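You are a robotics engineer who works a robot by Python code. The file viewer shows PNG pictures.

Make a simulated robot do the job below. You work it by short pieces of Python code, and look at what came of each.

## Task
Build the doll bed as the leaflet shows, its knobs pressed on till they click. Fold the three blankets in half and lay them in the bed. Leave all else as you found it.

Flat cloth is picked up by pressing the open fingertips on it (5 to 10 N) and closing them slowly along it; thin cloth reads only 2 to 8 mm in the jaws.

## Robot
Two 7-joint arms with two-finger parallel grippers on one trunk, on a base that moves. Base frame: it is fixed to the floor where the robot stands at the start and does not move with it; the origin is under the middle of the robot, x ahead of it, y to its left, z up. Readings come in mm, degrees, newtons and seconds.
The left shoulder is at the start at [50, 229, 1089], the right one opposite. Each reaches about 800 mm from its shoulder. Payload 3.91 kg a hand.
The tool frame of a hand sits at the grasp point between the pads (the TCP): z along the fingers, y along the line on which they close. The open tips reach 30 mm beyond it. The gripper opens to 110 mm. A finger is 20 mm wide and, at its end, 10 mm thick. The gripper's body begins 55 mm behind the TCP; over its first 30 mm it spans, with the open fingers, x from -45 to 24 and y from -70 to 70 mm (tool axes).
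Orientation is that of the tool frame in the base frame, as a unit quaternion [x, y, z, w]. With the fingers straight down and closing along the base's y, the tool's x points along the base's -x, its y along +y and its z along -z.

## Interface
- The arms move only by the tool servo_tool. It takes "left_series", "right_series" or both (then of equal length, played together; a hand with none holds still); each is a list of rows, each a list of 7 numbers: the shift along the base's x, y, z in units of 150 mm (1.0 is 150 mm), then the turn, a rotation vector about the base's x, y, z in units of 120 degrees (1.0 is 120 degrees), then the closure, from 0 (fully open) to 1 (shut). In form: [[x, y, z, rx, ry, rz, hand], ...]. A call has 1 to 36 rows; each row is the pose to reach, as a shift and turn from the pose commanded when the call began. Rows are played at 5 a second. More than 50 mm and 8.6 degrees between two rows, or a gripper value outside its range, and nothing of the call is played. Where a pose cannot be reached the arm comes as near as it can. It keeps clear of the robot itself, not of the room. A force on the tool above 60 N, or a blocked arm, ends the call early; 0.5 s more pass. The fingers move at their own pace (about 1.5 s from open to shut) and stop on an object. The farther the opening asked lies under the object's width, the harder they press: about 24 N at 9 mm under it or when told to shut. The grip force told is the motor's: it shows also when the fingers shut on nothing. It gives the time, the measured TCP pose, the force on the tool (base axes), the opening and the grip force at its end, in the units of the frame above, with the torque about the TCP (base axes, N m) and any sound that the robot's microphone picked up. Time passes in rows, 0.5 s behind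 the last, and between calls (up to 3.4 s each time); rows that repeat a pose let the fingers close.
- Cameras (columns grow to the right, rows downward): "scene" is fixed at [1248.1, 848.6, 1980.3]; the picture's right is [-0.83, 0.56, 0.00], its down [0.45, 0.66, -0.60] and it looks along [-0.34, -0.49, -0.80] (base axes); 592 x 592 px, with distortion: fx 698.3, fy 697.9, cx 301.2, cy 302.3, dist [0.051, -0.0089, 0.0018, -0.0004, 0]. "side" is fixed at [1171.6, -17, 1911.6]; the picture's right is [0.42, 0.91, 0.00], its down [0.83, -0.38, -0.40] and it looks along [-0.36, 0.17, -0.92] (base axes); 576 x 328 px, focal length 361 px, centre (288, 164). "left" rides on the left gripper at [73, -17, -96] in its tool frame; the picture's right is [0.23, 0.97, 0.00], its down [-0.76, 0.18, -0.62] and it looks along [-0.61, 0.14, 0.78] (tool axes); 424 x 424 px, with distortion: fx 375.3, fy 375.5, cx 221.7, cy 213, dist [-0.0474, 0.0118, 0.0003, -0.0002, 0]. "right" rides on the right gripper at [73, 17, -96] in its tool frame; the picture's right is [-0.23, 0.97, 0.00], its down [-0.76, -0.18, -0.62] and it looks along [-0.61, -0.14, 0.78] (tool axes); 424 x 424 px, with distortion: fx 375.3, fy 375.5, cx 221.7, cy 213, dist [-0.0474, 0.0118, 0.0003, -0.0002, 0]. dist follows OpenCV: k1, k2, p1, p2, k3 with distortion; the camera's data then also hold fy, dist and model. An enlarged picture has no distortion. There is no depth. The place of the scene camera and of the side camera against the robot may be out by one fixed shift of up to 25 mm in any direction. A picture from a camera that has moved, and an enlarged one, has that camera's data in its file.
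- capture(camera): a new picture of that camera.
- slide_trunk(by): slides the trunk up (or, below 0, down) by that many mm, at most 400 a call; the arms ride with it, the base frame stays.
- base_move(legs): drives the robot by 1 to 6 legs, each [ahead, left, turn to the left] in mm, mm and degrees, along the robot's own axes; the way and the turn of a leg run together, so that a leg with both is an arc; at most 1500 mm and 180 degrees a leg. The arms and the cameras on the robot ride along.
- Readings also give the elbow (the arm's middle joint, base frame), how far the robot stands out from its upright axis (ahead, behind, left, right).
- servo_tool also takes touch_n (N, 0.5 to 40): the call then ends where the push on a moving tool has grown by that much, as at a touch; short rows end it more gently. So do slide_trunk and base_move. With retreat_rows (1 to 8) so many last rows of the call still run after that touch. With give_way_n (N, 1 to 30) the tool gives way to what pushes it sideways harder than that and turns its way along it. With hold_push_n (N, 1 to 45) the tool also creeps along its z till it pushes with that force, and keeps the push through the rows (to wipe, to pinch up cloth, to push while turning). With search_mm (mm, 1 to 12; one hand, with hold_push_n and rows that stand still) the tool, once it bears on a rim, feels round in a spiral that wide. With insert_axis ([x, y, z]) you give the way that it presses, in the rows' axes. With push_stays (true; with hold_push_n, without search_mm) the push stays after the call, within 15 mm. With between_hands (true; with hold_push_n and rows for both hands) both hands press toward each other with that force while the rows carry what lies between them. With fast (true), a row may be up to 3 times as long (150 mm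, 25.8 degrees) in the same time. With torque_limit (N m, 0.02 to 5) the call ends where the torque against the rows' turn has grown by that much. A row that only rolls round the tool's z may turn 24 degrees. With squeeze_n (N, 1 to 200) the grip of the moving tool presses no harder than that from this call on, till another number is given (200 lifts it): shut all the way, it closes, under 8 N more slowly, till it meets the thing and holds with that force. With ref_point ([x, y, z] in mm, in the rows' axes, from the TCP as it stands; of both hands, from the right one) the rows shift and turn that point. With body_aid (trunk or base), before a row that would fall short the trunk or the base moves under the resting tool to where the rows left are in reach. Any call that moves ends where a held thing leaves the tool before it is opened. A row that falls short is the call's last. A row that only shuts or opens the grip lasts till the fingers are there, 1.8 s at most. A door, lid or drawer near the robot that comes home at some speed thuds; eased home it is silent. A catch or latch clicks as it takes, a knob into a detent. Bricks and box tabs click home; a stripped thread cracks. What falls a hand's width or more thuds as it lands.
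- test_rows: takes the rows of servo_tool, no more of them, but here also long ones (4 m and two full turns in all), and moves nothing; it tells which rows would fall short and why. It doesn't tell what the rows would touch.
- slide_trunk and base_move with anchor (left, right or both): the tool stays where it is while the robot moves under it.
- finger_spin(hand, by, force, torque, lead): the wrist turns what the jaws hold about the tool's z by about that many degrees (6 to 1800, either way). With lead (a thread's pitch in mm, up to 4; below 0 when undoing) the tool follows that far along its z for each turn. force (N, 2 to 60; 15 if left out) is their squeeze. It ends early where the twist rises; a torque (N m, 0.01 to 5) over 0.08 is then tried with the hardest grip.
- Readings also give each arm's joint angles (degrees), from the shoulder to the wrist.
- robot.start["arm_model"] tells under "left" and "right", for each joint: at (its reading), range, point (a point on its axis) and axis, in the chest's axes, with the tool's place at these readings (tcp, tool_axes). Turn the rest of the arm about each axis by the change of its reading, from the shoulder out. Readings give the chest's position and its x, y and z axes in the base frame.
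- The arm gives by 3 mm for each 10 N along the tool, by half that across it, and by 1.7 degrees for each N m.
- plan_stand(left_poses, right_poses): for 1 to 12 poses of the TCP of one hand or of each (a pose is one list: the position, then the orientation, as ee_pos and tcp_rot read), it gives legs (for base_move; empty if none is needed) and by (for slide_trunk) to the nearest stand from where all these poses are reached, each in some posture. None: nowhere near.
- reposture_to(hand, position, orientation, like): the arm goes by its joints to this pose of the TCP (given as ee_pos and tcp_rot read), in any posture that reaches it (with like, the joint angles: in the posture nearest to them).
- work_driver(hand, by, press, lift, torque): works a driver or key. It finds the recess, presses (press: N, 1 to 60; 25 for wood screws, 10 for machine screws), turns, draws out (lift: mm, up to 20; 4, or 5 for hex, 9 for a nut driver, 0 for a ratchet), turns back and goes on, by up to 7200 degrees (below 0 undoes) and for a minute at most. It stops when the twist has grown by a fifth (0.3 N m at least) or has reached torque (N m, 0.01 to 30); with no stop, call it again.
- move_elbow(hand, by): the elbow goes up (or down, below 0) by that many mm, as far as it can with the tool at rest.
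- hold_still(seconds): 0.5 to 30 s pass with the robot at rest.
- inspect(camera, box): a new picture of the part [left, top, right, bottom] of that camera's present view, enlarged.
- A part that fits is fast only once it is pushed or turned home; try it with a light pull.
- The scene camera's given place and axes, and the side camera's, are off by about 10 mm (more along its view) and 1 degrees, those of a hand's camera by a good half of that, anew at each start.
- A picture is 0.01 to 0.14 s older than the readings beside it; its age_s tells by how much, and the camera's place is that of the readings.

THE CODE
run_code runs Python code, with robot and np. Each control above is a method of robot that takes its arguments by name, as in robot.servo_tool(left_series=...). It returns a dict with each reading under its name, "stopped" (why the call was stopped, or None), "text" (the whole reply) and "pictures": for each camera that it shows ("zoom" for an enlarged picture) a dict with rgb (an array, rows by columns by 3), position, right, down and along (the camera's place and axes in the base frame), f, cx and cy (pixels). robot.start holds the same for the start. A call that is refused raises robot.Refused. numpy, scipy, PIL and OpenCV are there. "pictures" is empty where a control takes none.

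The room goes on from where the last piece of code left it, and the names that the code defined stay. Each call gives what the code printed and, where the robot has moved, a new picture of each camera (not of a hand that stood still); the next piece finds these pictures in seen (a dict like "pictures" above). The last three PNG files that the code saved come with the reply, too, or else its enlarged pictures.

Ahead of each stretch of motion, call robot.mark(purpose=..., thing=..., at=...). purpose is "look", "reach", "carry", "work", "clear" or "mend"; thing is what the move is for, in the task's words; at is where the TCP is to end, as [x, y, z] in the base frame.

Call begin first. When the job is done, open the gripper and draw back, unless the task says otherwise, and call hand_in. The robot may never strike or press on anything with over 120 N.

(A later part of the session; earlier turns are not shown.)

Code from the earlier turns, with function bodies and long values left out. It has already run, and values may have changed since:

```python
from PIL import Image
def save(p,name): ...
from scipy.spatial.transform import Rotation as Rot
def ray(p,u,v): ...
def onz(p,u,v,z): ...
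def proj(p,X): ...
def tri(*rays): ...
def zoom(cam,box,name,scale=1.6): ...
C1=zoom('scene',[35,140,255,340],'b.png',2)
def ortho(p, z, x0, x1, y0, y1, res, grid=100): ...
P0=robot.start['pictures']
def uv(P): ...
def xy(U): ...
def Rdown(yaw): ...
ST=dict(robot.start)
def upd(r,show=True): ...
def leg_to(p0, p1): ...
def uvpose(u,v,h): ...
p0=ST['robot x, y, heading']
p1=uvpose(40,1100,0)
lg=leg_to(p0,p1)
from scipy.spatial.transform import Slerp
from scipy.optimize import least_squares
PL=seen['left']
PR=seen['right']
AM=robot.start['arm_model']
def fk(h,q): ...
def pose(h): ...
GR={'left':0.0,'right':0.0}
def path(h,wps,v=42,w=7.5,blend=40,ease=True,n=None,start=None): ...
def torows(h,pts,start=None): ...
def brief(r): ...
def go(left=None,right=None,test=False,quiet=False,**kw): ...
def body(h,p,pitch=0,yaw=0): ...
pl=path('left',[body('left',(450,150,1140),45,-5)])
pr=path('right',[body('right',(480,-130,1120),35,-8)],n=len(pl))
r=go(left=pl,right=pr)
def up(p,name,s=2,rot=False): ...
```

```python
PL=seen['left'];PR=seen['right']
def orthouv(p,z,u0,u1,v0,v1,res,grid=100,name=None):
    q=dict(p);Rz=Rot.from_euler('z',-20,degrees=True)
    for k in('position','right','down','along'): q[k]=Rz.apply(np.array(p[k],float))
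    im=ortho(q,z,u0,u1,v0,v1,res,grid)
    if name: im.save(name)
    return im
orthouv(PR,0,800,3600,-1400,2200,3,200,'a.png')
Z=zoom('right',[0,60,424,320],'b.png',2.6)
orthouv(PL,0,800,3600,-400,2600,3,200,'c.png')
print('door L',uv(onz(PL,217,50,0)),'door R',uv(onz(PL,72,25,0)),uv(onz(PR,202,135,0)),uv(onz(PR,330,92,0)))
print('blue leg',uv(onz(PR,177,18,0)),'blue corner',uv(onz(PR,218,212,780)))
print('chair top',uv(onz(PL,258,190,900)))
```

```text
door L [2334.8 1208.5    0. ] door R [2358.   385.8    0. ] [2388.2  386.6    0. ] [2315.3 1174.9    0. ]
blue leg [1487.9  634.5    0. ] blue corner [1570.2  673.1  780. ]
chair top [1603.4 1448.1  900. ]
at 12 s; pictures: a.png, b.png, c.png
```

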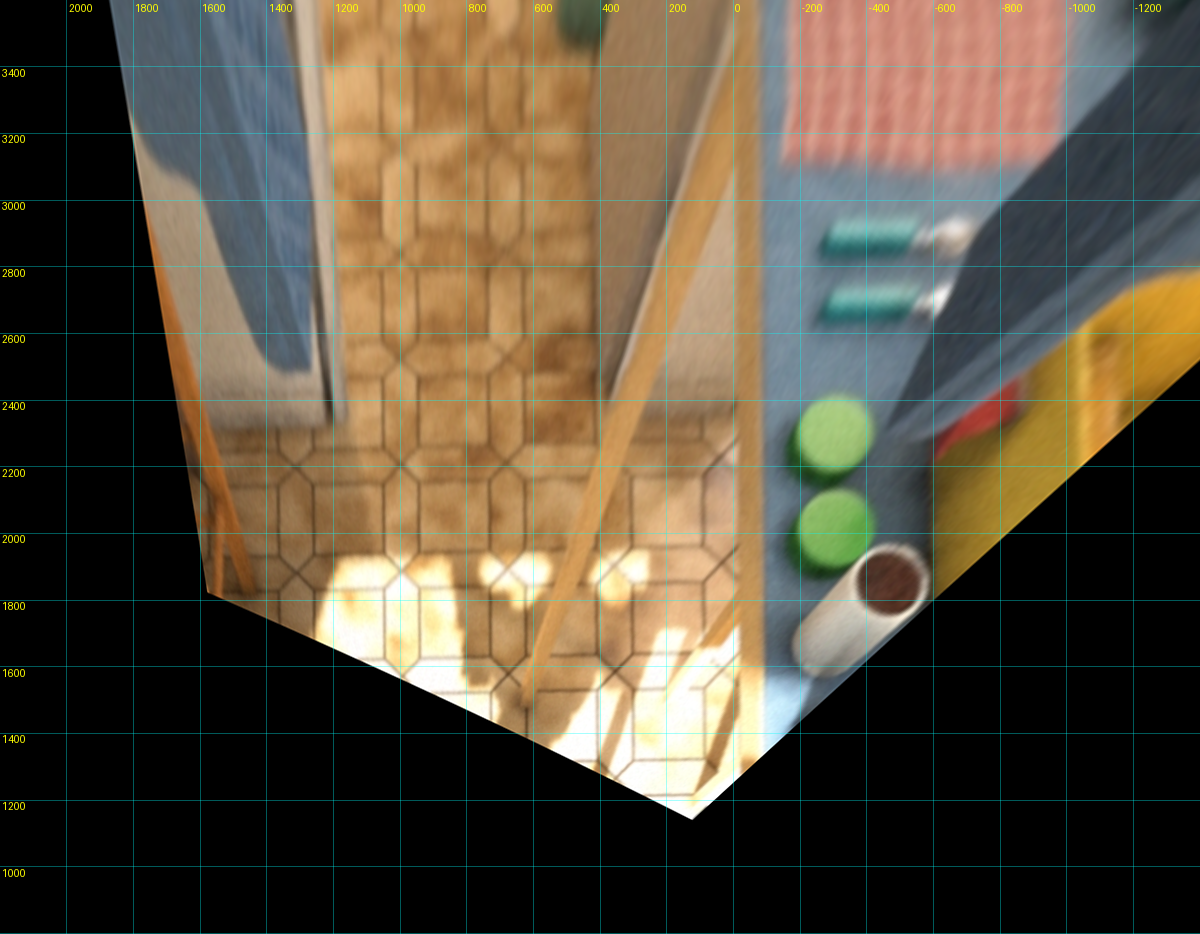

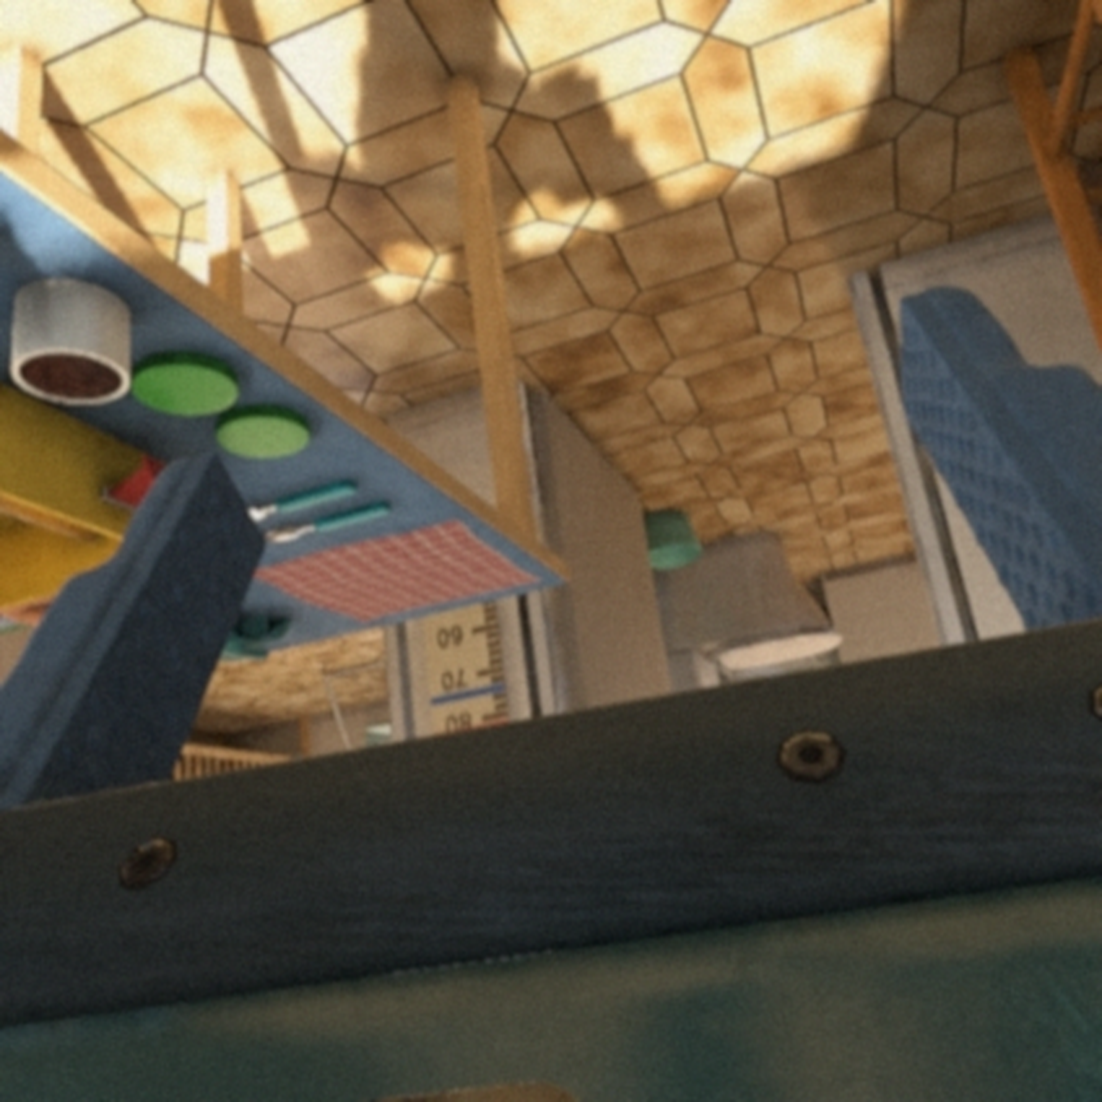

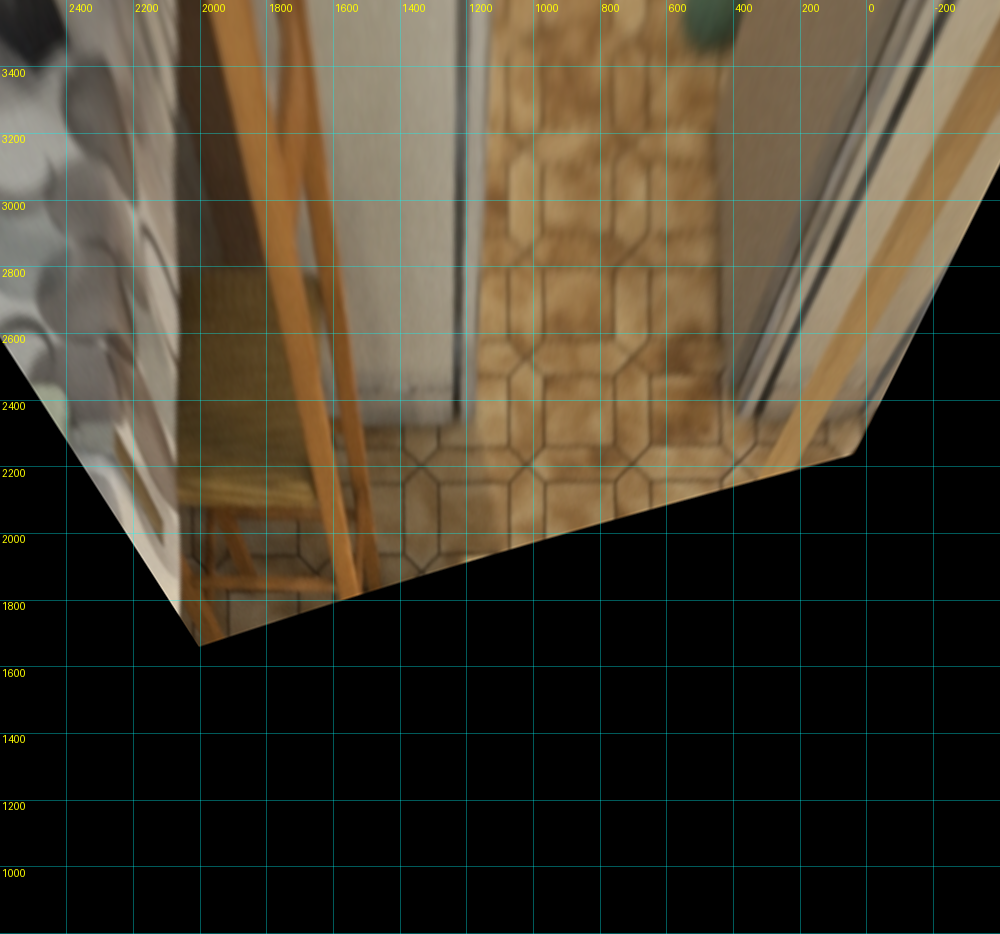

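```python
def simlegs(wps,n=10):
    p=np.array(ST['robot x, y, heading'],float);legs=[];out=[]
    for w in wps:
        t=uvpose(*w);lg=leg_to(p,t);legs.append(lg)
        for s in np.linspace(0,1,n+1)[1:]:
            th=lg[2]*s;a=np.radians(p[2]+th/2);k=np.sinc(np.radians(th)/2/np.pi)*s
            q=p[:2]+k*np.array([np.cos(a)*lg[0]-np.sin(a)*lg[1],np.sin(a)*lg[0]+np.cos(a)*lg[1]])
            out.append(list(uv([q[0],q[1],0])[:2])+[p[2]+th-20])
        p=np.array([t[0],t[1],p[2]+lg[2]])
    return legs,np.array(out)
legs,o=simlegs([(950,1030,-15),(1500,1020,-70),(1740,900,-100)],5)
print(np.array(legs));print(o)
print('knee',uv(onz(P0['scene'],420,235,450)))
robot.mark(purpose='reach',thing='the doll bed (walking round to the front of its table)',at=list(xy((1530,450,1120))))
r=upd(robot.base_move(legs=legs),False);brief(r)
```

```text
[[915.2  27.3 -15.3]
 [428.5 378.6 -55. ]
 [142.1 231.3 -30. ]]
[[ 224.7 1121.2   -2.8]
 [ 407.6 1113.    -5.8]
 [ 589.8 1095.    -8.9]
 [ 770.8 1067.3  -11.9]
 [ 950.  1030.   -15. ]
 [1056.6 1070.8  -26. ]
 [1169.1 1090.6  -37. ]
 [1283.3 1088.5  -48. ]
 [1394.9 1064.7  -59. ]
 [1500.  1020.   -70. ]
 [1552.5 1006.4  -76. ]
 [1603.3  987.3  -82. ]
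 [1651.8  963.   -88. ]
 [1697.6  933.8  -94. ]
 [1740.   900.  -100. ]]
knee [ 138.2 -150.   450. ]
t=22.8 stopped=None
 left uv[1792.8  425.8 1139.7] zax[-0.195, -0.677, -0.71] yax[0.961, -0.276, -0.001] F[ 0.3 -0.1 -0.1] T[-0.08, -0.01, 0.04] w109.9 gf0.1 q[-26 139  56 122  93 -61  72] elb[2112.1  654.1 1304. ]
 right uv[1512.3  449.5 1119.9] zax[-0.187, -0.541, -0.82] yax[0.947, -0.322, -0.004] F[ 0.5  0.3 -0.3] T[-0.09, 0.05, 0.0] w109.9 gf0.0 q[ 125   36  -96  108  -93   89 -101] elb[1293.3  708.4 1238. ]
 base uv[1732.   894.7] hd -100.7 chest z 1088
 cut short: leg 2
at 23 s; pictures: scene, right, left, side
```

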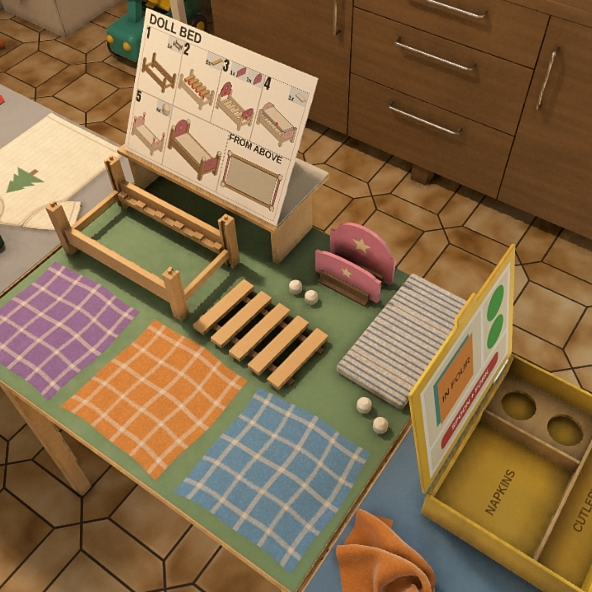

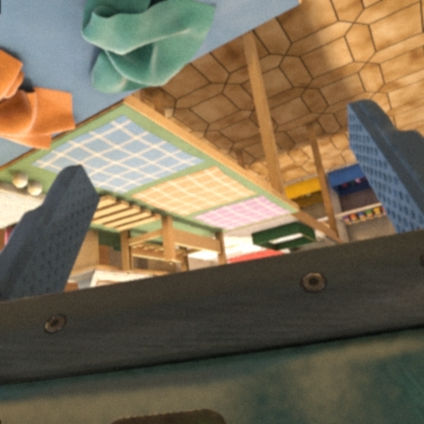

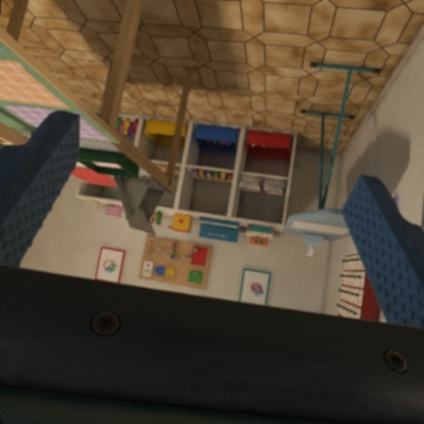

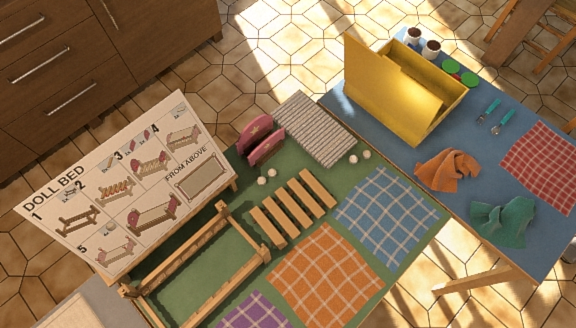

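```python
print(r['text'])
PL=seen['left'];PR=seen['right']
orthouv(PL,0,800,2800,-3000,400,3,200,'a.png')
orthouv(PR,780,400,1900,-1400,600,2,100,'b.png')
print('wall',uv(onz(PL,420,35,0)),uv(onz(PL,345,150,0)),'iron foot',uv(onz(PL,311,66,0)),uv(onz(PL,378,71,0)))
print('leg',uv(onz(PR,250,36,0)),uv(onz(PR,312,124,0)),'blue edge',uv(onz(PR,300,3,780)),uv(onz(PR,130,96,780)))
```

```text
clock: 22.8
left_ee_pos: [1539.1, 1013.3, 1139.7]
left_tcp_rot: [0.63, 0.676, -0.26, 0.278]
left_ft_force: [0.3, 0.0, -0.1]
left_wrist_torque: [-0.08, -0.01, 0.04]
left_width: 109.9
left_grasp_force: 0.1
left_joint angles: [-25.5, 139.0, 55.8, 121.7, 93.4, -61.2, 71.7]
left_elbow: [1761.0, 1337.0, 1304.0]
right_ee_pos: [1267.4, 939.6, 1119.9]
right_tcp_rot: [0.667, 0.682, -0.211, 0.213]
right_ft_force: [0.4, 0.5, -0.3]
right_wrist_torque: [-0.09, 0.05, 0.0]
right_width: 109.9
right_grasp_force: 0.0
right_joint angles: [125.0, 35.7, -95.7, 108.3, -92.8, 89.2, -100.9]
right_elbow: [973.0, 1108.0, 1238.0]
trunk travel left (down, up): [-308.0, 195.0]
robot x, y, heading: [1321.6, 1433.1, -80.7]
stands out: [510.0, 300.0, 490.0, 450.0]
chest position: [1320.1, 1433.6, 1088.1]
chest axes: [[0.1584, -0.9874, -0.0001], [0.9874, 0.1584, -0.0001], [0.0001, -0.0001, 1.0]]
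cut short: leg 2
wall [ 2356.5 -1086.4     0. ] [ 2365.1 -2783.      0. ] iron foot [ 1903.  -1445.3     0. ] [ 2265.4 -1426.9     0. ]
leg [1162.2 -695.     0. ] [ 1156.2 -1628.4     0. ] blue edge [1510.5  157.8  780. ] [1215.6  147.4  780. ]
at 23 s; pictures: a.png, b.png
```

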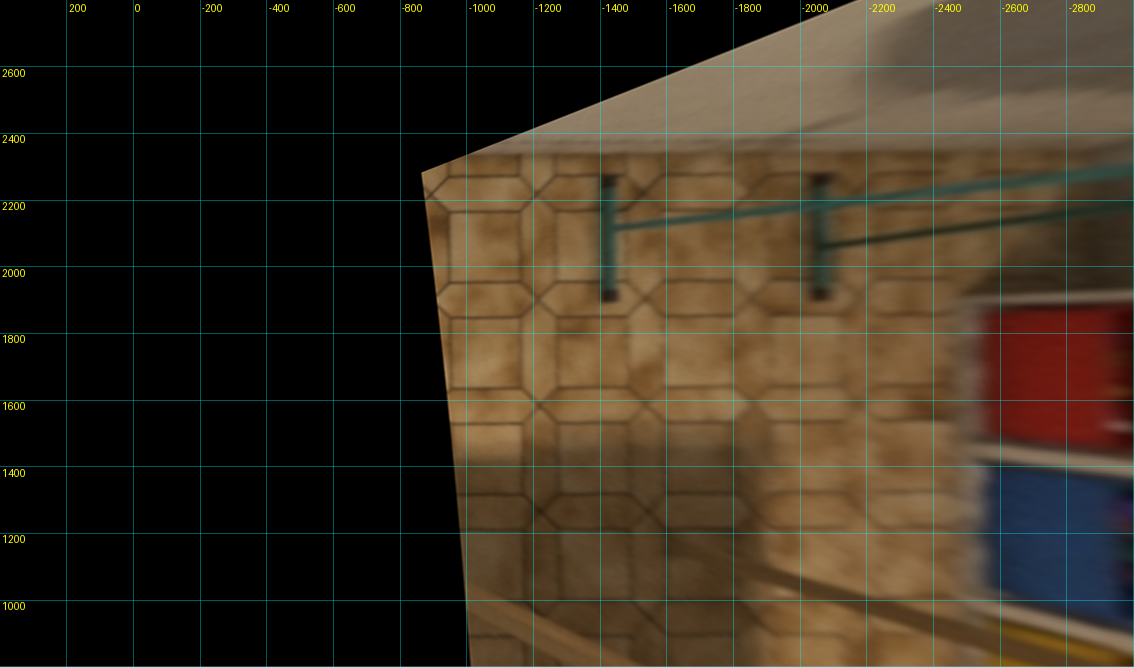

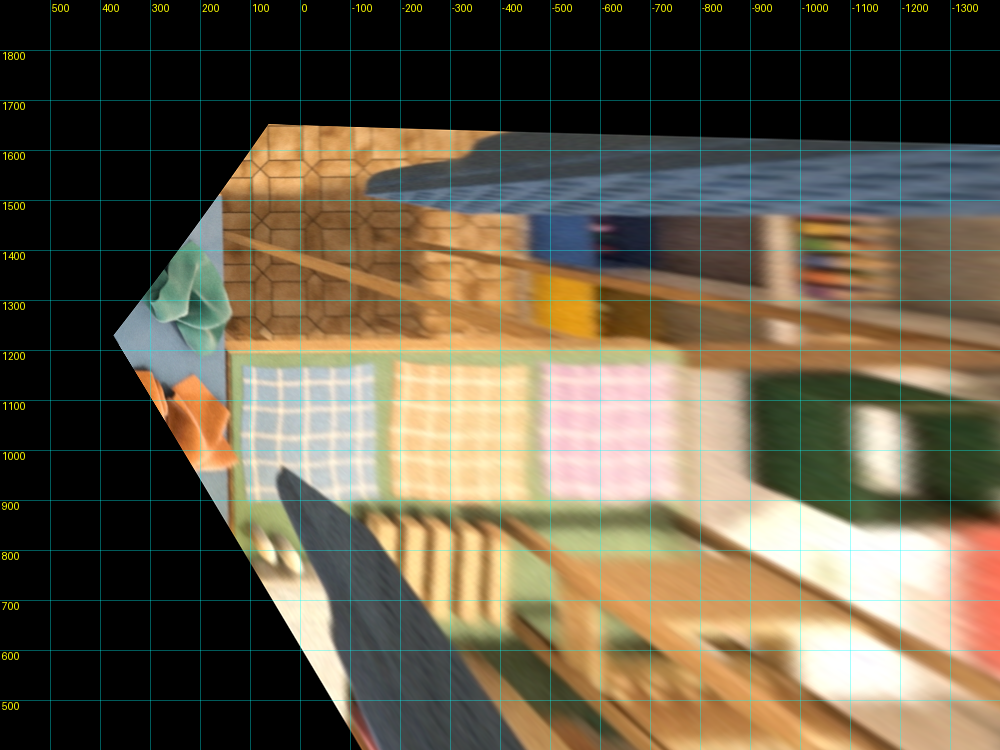

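```python
def RD(yaw):  # fingers down; yaw (table axes) = direction the hand camera looks
    return Rdown(20+yaw)
def PP(u,v,z,yaw): return [float(x) for x in list(xy((u,v,z)))+list(RD(yaw).as_quat())]
slat=[PP(862,-65,830,180),PP(862,-265,830,180),PP(826,-400,870,180),PP(826,-610,870,180),PP(826,-610,980,180)]
for name,ps in {'slats':slat,'headpick':[PP(606,-90,920,-90),PP(606,-90,980,-90)],'headpick2':[PP(606,-90,920,90)],
  'boards':[PP(606,-90,920,-90),PP(826,-673,1060,180),PP(826,-338,1060,180)],
  'knobs':[PP(727,-177,820,180),PP(904,141,820,180),PP(740,-673,980,180),PP(917,-338,980,180)],
  'matt':[PP(685,70,830,180),PP(826,-505,950,-90)]}.items():
    r=robot.plan_stand(right_poses=ps)
    p=np.array(ST['robot x, y, heading'],float)
    if r.get('legs') is None: print(name,r['text']);continue
    for lg in r['legs']:
        th=lg[2];a=np.radians(p[2]+th/2);k=np.sinc(np.radians(th)/2/np.pi)
        p=p+[k*(np.cos(a)*lg[0]-np.sin(a)*lg[1]),k*(np.sin(a)*lg[0]+np.cos(a)*lg[1]),th]
    print(name,r['legs'],r['by'],uv([p[0],p[1],0])[:2],p[2]-20)
```

```text
slats [[1200.0, -75.0, 0.0], [0.0, 0.0, 15.0]] 0.0 [1435.6 -270.6] -85.7
headpick legs: None
by: None
headpick2 legs: None
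by: None
boards legs: None
by: None
knobs legs: None
by: None
matt [[1050.0, -75.0, 0.0]] 0.0 [1463.4 -123.2] -100.7
at 23 s; pictures: scene, side
```

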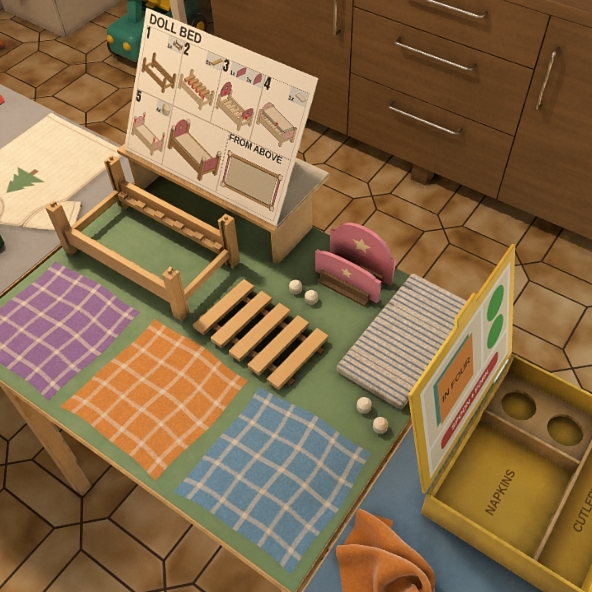

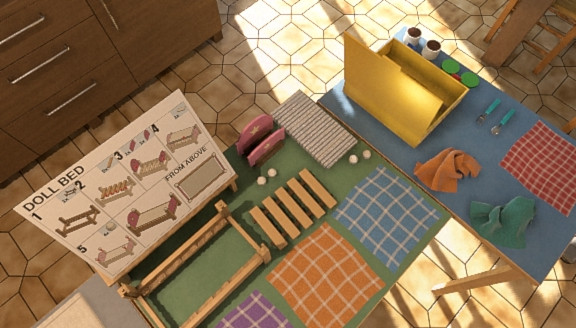

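```python
legs,o=simlegs([(1880,620,-125),(1880,80,-125),(1730,-220,-113),(1480,-270,-102)],4)
print(np.array(legs));print(o)
robot.mark(purpose='reach',thing='the slats (walking to the front of the table)',at=list(xy((1255,-712,1120))))
r=upd(robot.base_move(legs=legs),False);brief(r)
```

```text
[[ 197.1  244.8  -24.3]
 [ 442.3  309.7    0. ]
 [ 335.7   14.3   12. ]
 [ 123.1 -223.7   11. ]]
[[1779.8  832.3 -106.8]
 [1820.6  765.2 -112.9]
 [1854.2  694.2 -118.9]
 [1880.   620.  -125. ]
 [1880.   485.  -125. ]
 [1880.   350.  -125. ]
 [1880.   215.  -125. ]
 [1880.    80.  -125. ]
 [1836.7    8.1 -122. ]
 [1797.1  -66.1 -119. ]
 [1761.6 -142.2 -116. ]
 [1730.  -220.  -113. ]
 [1666.7 -228.  -110.3]
 [1603.8 -239.  -107.5]
 [1541.5 -253.  -104.8]
 [1480.  -270.  -102. ]]
t=32.7 stopped=None
 left uv[1519.9 -738.6 1139.8] zax[-0.21, -0.673, -0.709] yax[0.954, -0.299, 0.001] F[-0.4 -0.1 -0.5] T[-0.1, -0.06, 0.08] w109.9 gf0.0 q[-26 139  56 122  93 -61  72] elb[1845.  -518.2 1304. ]
 right uv[1240.1 -707.9 1119.7] zax[-0.203, -0.533, -0.821] yax[0.937, -0.349, -0.005] F[ 0.4  0.1 -0.3] T[-0.06, 0.06, 0.0] w109.9 gf0.1 q[ 125   36  -96  108  -93   89 -101] elb[1028.2 -443.5 1238. ]
 base uv[1473.2 -263.2] hd -102.1 chest z 1088
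at 33 s; pictures: scene, right, left, side
```

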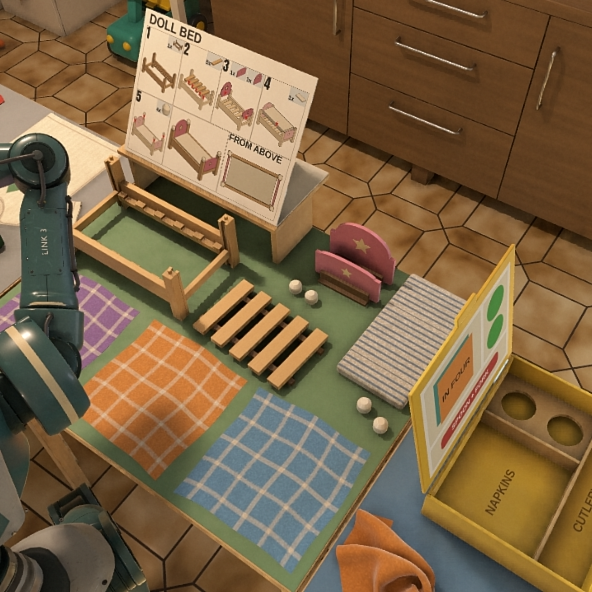

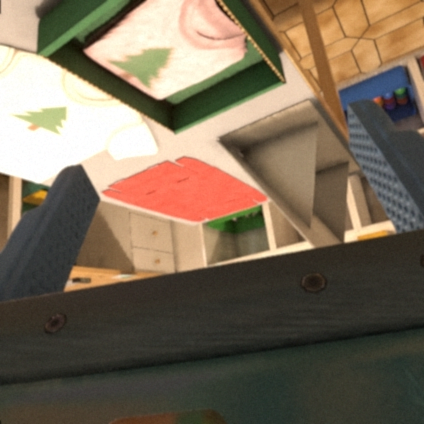

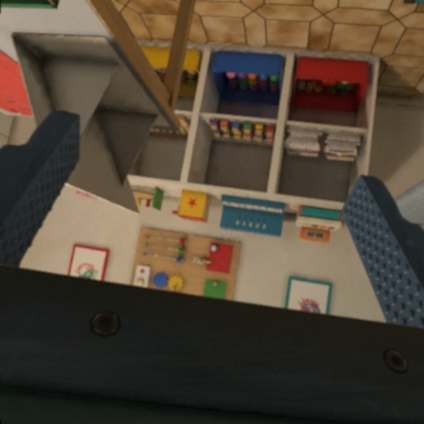

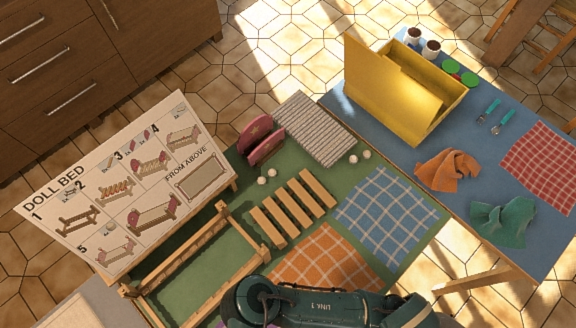

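```python
def X(u,v,z): return xy((u,v,z))
def gw(w): return 1-w/110.0
pr=path('right',[(X(965,-500,1090),RD(180),gw(70))])
go(right=pr,test=True)
robot.mark(purpose='reach',thing='first slat',at=list(X(862,-265,830)))
r=go(right=pr)
VIEWS={}
def cap(cam,key=None):
    p=dict(robot.capture(camera=cam)['pictures'][cam])
    if cam in('left','right'): p['tcp']=pose(cam)
    if key: VIEWS[key]=p
    return p
H1=cap('right','H1')
H1z=zoom('right',[0,0,424,424],'a.png',3)
```

```text
12 every row is in reach
t=35.5 stopped=None
 left uv[1519.9 -738.6 1140.2] zax[-0.213, -0.672, -0.709] yax[0.954, -0.3, -0.001] F[-0.1  0.1 -0.5] T[-0.13, -0.04, 0.06] w109.9 gf0.0 q[-25 139  56 122  93 -61  72] elb[1844.9 -518.3 1304.8]
 right uv[ 964.6 -499.5 1089.9] zax[0.003, -0.009, -1.0] yax[-0.001, -1.0, 0.009] F[0.4 0.2 0.3] T[-0.03, 0.04, 0.0] w71.0 gf0.1 q[ 166   81 -136  105  -72  115  -79] elb[ 932.4 -230.9 1146.1]
 base uv[1473.  -263.3] hd -102.1 chest z 1089
 right joints allow a turn about the tool's z of: [250.0, -90.0]
at 35 s; pictures: scene, right, side, a.png
```

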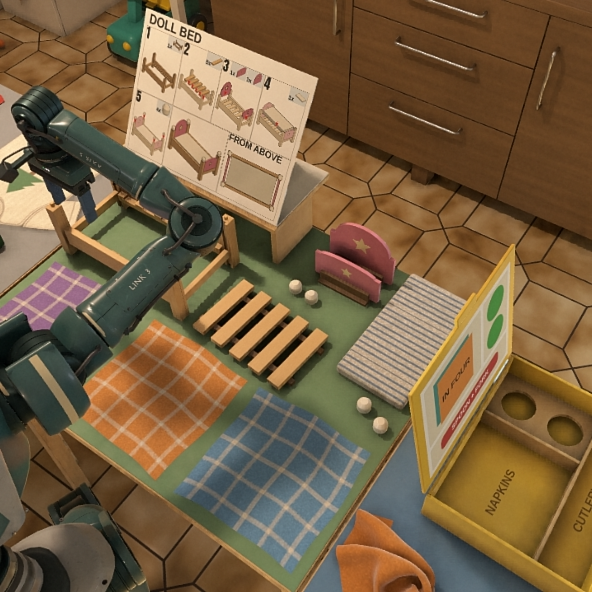

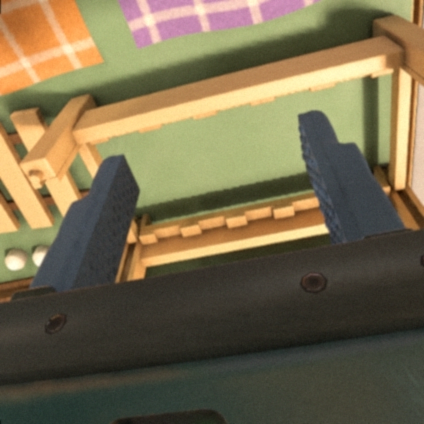

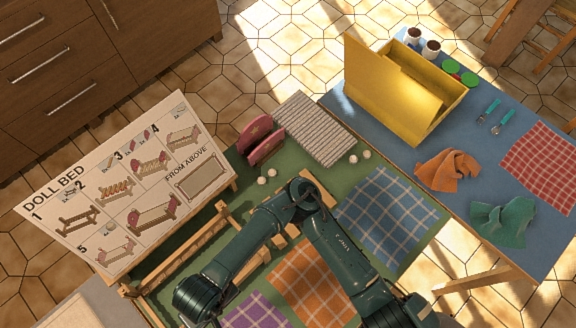

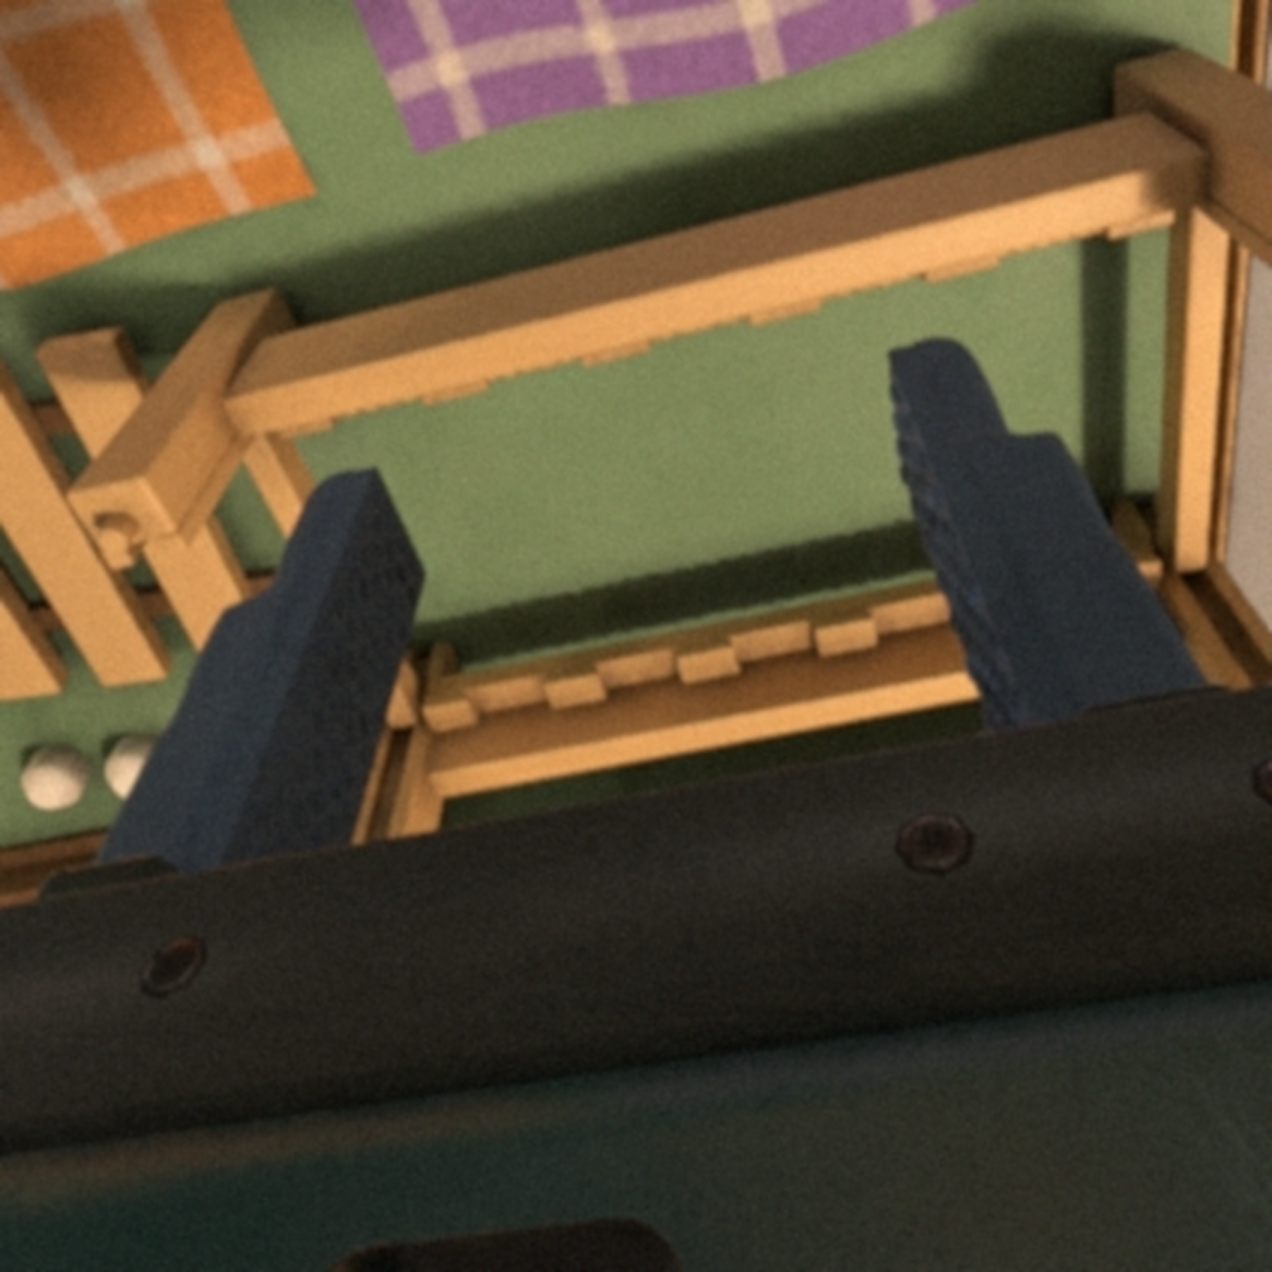

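```python
def test(h,wps):
    p0,R0=pose(h)
    pts=[(np.array(w[0]),w[1],0.5) for w in wps]
    r=robot.test_rows(**{h+'_series':torows(h,pts)});print(r['text']);return r
D=RD(180)
r=test('right',[(X(930,-265,1000),D),(X(862,-265,830),D),(X(862,-265,1000),D),(X(826,-610,1000),D),(X(826,-610,870),D),(X(826,-610,1000),D),(X(862,-65,1000),D),(X(862,-65,830),D),(X(862,-65,1000),D),(X(826,-400,1000),D),(X(826,-400,870),D)])
print({k:v for k,v in r.items() if k not in('pictures','text')})
for n,a,b in [('D',(722,755),(116,535)),('purple c',(560,985),(419,155)),('orange c',(641,1020),(317,191))]:
    X_,e=tri(ray(C1,*a),ray(H1z,*b));print(n,uv(X_),e)
```

```text
right hand would fall short: row 1, 2, 3, 4, 7, 8, 9 (row 1: joint 1, 6 at its end (1 is at the shoulder); short by 248.0 mm and 0.0 degrees; another posture of the arm reaches the last pose; with body_aid the robot looks for a place from which the rows are in reach)
{'stopped': None, 'right hand would fall short': 'row 1, 2, 3, 4, 7, 8, 9 (row 1: joint 1, 6 at its end (1 is at the shoulder); short by 248.0 mm and 0.0 degrees; another posture of the arm reaches the last pose; with body_aid the robot looks for a place from which the rows are in reach)'}
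D [ 913.4 -334.3  932. ] [2.7, 2.7]
purple c [ 955.5 -411.2  776.7] [3.3, 3.3]
orange c [ 952.  -372.   780.1] [2.2, 2.2]
at 35 s; pictures: scene, side
```

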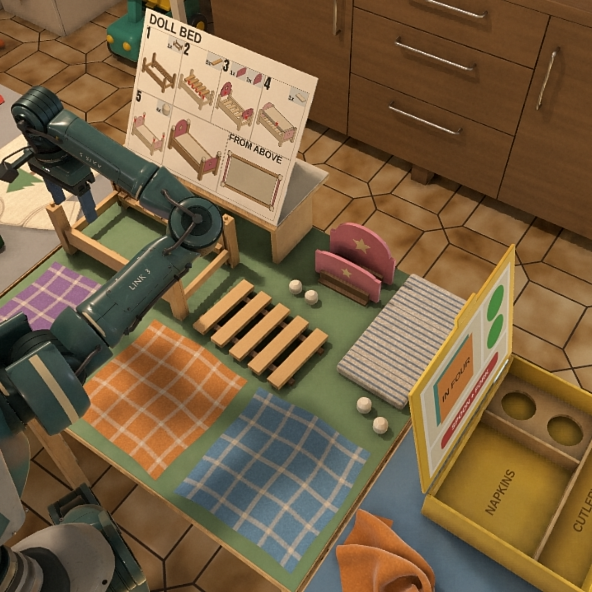

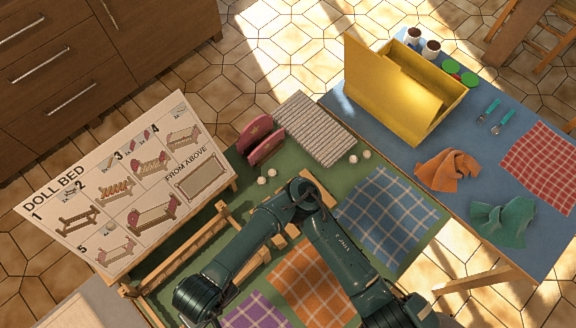

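```python
def chest(stand=None):
    if stand is None:
        return np.array(ST['chest position'],float),Rot.from_matrix(np.array(ST['chest axes']).T)
    u,v,h,z=stand;return X(u,v,z),Rot.from_euler('z',h+20,degrees=True)
def ik(h,p,R,q0,stand=None,wc=0.02,margin=6):
    c,Rc=chest(stand);pl=Rc.inv().apply(np.array(p)-c);Rl=(Rc.inv()*R).as_matrix()
    rg=np.array(AM[h]['range']);lo=rg[:,0]+.01;hi=rg[:,1]-.01
    def f(q):
        t,M,_=fk(h,q)
        e=Rot.from_matrix(M@Rl.T).as_rotvec()*300
        d=np.minimum(q-lo,hi-q)
        return np.r_[t-pl,e,wc*np.maximum(0,35-d),0.002*(q-q0)]
    s=least_squares(f,np.clip(q0,lo+1,hi-1),bounds=(lo,hi),max_nfev=60)
    t,M,pts=fk(h,s.x)
    return s.x,np.linalg.norm(s.fun[:6]),uv(Rc.apply(pts[3])+c)
keys={'over':(930,-265,1000,180),'s1':(862,-265,830,180),'s5':(862,-65,830,180),'p1':(826,-610,870,180),'p1up':(826,-610,1000,180),'p5':(826,-400,870,180),'k1':(727,-177,820,180),'postC':(740,-338,970,180),'matt':(685,70,830,180)}
for nm,q0,stand in [('B',np.array([-14,110,44,100,-20,90,-79.]),None),('B',np.array([-14,110,44,100,-20,90,-79.]),(1473,-263,-102,1160)),('A',np.array([20,70,10,70,-90,90,-79.]),(1473,-263,-102,1280))]:
    print(nm,stand)
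    for k,(u,v,z,y) in keys.items():
        q,e,el=ik('right',X(u,v,z),RD(y),q0,stand);print('  ',k,q.round().astype(int),round(e,1),el)
```

```text
B None
   over [  71  143  -65  124  -70   92 -118] 0.0 [1085.4   -8.2 1172.5]
   s1 [ -52   40   71  111 -115  106 -130] 0.0 [1061.9  -53.6  944.2]
   s5 [ -62   24   89   98 -114  103 -163] 0.0 [1148.9    2.2  960. ]
   p1 [ -54  124   17   65  -51   64 -115] 0.0 [ 955.1 -365.8 1178.8]
   p1up [ -41  124   24   62  -58   84 -113] 0.0 [ 960.2 -341.8 1211.7]
   p5 [ -42   66   56   98 -106  103 -115] 0.0 [ 965.8 -140.8  999.7]
   k1 [ -50   53   76   70 -119   99 -159] 0.0 [1011.1  -85.9  972.8]
   postC [ -46   74   77   76 -109  115 -135] 0.0 [ 948.6 -158.2 1039.3]
   matt [ -66   47   87   53 -119   87 -172] 98.0 [1039.5  -39.9 1007.6]
B (1473, -263, -102, 1160)
   over [ -64   42   90  127  -96  115 -115] 0.0 [1063.2  -26.2 1065.1]
   s1 [ -47   36   60  105 -123   98 -133] 0.0 [1079.5  -59.7  988.8]
   s5 [ -58   22   80   93 -119   94 -165] 0.0 [1156.6   -6.1 1008. ]
   p1 [ -66  129   13   60  -39   54 -121] 0.0 [ 966.4 -400.  1223.1]
   p1up [ -48  123   20   64  -55   73 -114] 0.0 [ 959.1 -350.8 1264.2]
   p5 [ -39   64   44   94 -110   92 -116] 0.0 [ 974.8 -138.8 1054.3]
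   k1 [ -45   52   64   63 -118   88 -160] 0.0 [1015.2  -93.2 1028.5]
   postC [ -41   69   64   76 -111  106 -136] 0.0 [ 960.6 -148.5 1083.9]
   matt [ -66   48   72   47 -110   74 -172] 96.2 [1036.3  -44.  1076.1]
A (1473, -263, -102, 1280)
   over [  35  130  -90  124  -81   36 -113] 0.0 [1016.6 -109.2 1432.1]
   s1 [  -5   99  -71   91  -59   15 -131] 0.0 [ 934.2 -208.7 1306.4]
   s5 [ -51   23   65   78 -124   77 -169] 0.0 [1149.6  -27.8 1099.3]
   p1 [  42   50  -38   43 -118   77 -119] 0.0 [ 982.3 -364.7 1136.2]
   p1up [  62   66  -64   61 -100   85 -109] 0.0 [ 941.8 -334.3 1221.1]
   p5 [ -15   91  -31   82  -80   44 -115] 0.0 [ 932. -215. 1272.]
   k1 [ -37   58   29   41  -99   64 -166] 0.0 [ 991.6 -132.3 1145.6]
   postC [  19  103  -65   72  -59   53 -140] 0.0 [ 940.6 -192.5 1330.3]
   matt [ -64   53   40   40  -90   52 -172] 109.7 [1022.2  -61.5 1187.6]
at 35 s; pictures: none, as the robot has not moved
```

```python
stand=(1445,-525,-158,1089)
for k,(u,v,z,y) in keys.items():
    q,e,el=ik('right',X(u,v,z),RD(y),np.array([120,45,-130,70,-40,70,-79.]),stand);print('  ',k,q.round().astype(int),round(e,1),el)
legs,o=simlegs([stand[:3]],4);print(legs,o)
robot.mark(purpose='reach',thing='first slat',at=list(X(965,-230,1090)))
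r=upd(robot.base_move(legs=legs),False);brief(r)
H2=cap('right','H2');H2z=zoom('right',[0,0,424,424],'a.png',3)
r=test('right',[(X(930,-265,1000),D),(X(862,-265,830),D),(X(862,-265,1000),D),(X(826,-610,1000),D),(X(826,-610,870),D),(X(826,-610,1000),D),(X(862,-65,1000),D),(X(862,-65,830),D),(X(862,-65,1000),D),(X(826,-400,1000),D),(X(826,-400,870),D)])
```

```text
over [ 130   82 -115  105  -81  102 -134] 0.0 [1148.8  -69.9 1123.3]
   s1 [  98   73 -112   90  -88   75 -142] 0.0 [1103.1 -102.4 1096.3]
   s5 [  55   86  -65   71  -90   79 -172] 10.8 [1162.6  -60.1 1073.1]
   p1 [  97   17 -112   54  -72   78 -124] 0.0 [1007.  -377.  1117.9]
   p1up [ 111   15 -115   50  -62   89 -128] 0.0 [1023.2 -383.  1188.5]
   p5 [ 101   52 -112   80  -81   78 -132] 0.0 [1036.2 -193.9 1121. ]
   k1 [  80   55  -88   39  -90   80 -172] 22.3 [1044.8 -178.1 1055.9]
   postC [ 107   42 -114   46  -73   90 -157] 0.0 [1023.5 -238.  1152.4]
   matt [  87   70 -105   42  -90   65 -172] 158.8 [1091.4 -114.  1077.3]
[[227.26741361574142, 152.98315706764296, -55.900000000000006]] [[1490.5 -329.3 -116.1]
 [1491.6 -397.6 -130.1]
 [1476.1 -464.2 -144. ]
 [1445.  -525.  -158. ]]
t=42.3 stopped=stopped in leg 1: the robot was blocked (the scanner: something stands in the base's way); the commanded pose is now the measured one
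 left uv[1173.9 -848.  1139.8] zax[-0.621, -0.332, -0.71] yax[0.473, -0.881, -0.001] F[-0.1 -0.4 -0.4] T[-0.07, 0.05, 0.03] w109.9 gf0.0 q[-25 139  56 122  93 -61  72] elb[1560.5 -917.  1305. ]
 right uv[ 943.1 -289.4 1089.8] zax[0.001, -0.003, -1.0] yax[-0.699, -0.715, 0.002] F[-0.1  0.1  0.3] T[0.0, 0.0, -0.01] w71.0 gf0.1 q[ 165   80 -136  104  -72  115  -79] elb[1107.   -75.  1146.9]
 base uv[1466.9 -477. ] hd -146.6 chest z 1089
 stops so far: 1 | stopped in leg 1: the robot was blocked (the scanner: something stands in the base's way); the commanded pose is now the measured one
every row is in reach
at 42 s; pictures: scene, right, left, side, a.png
```

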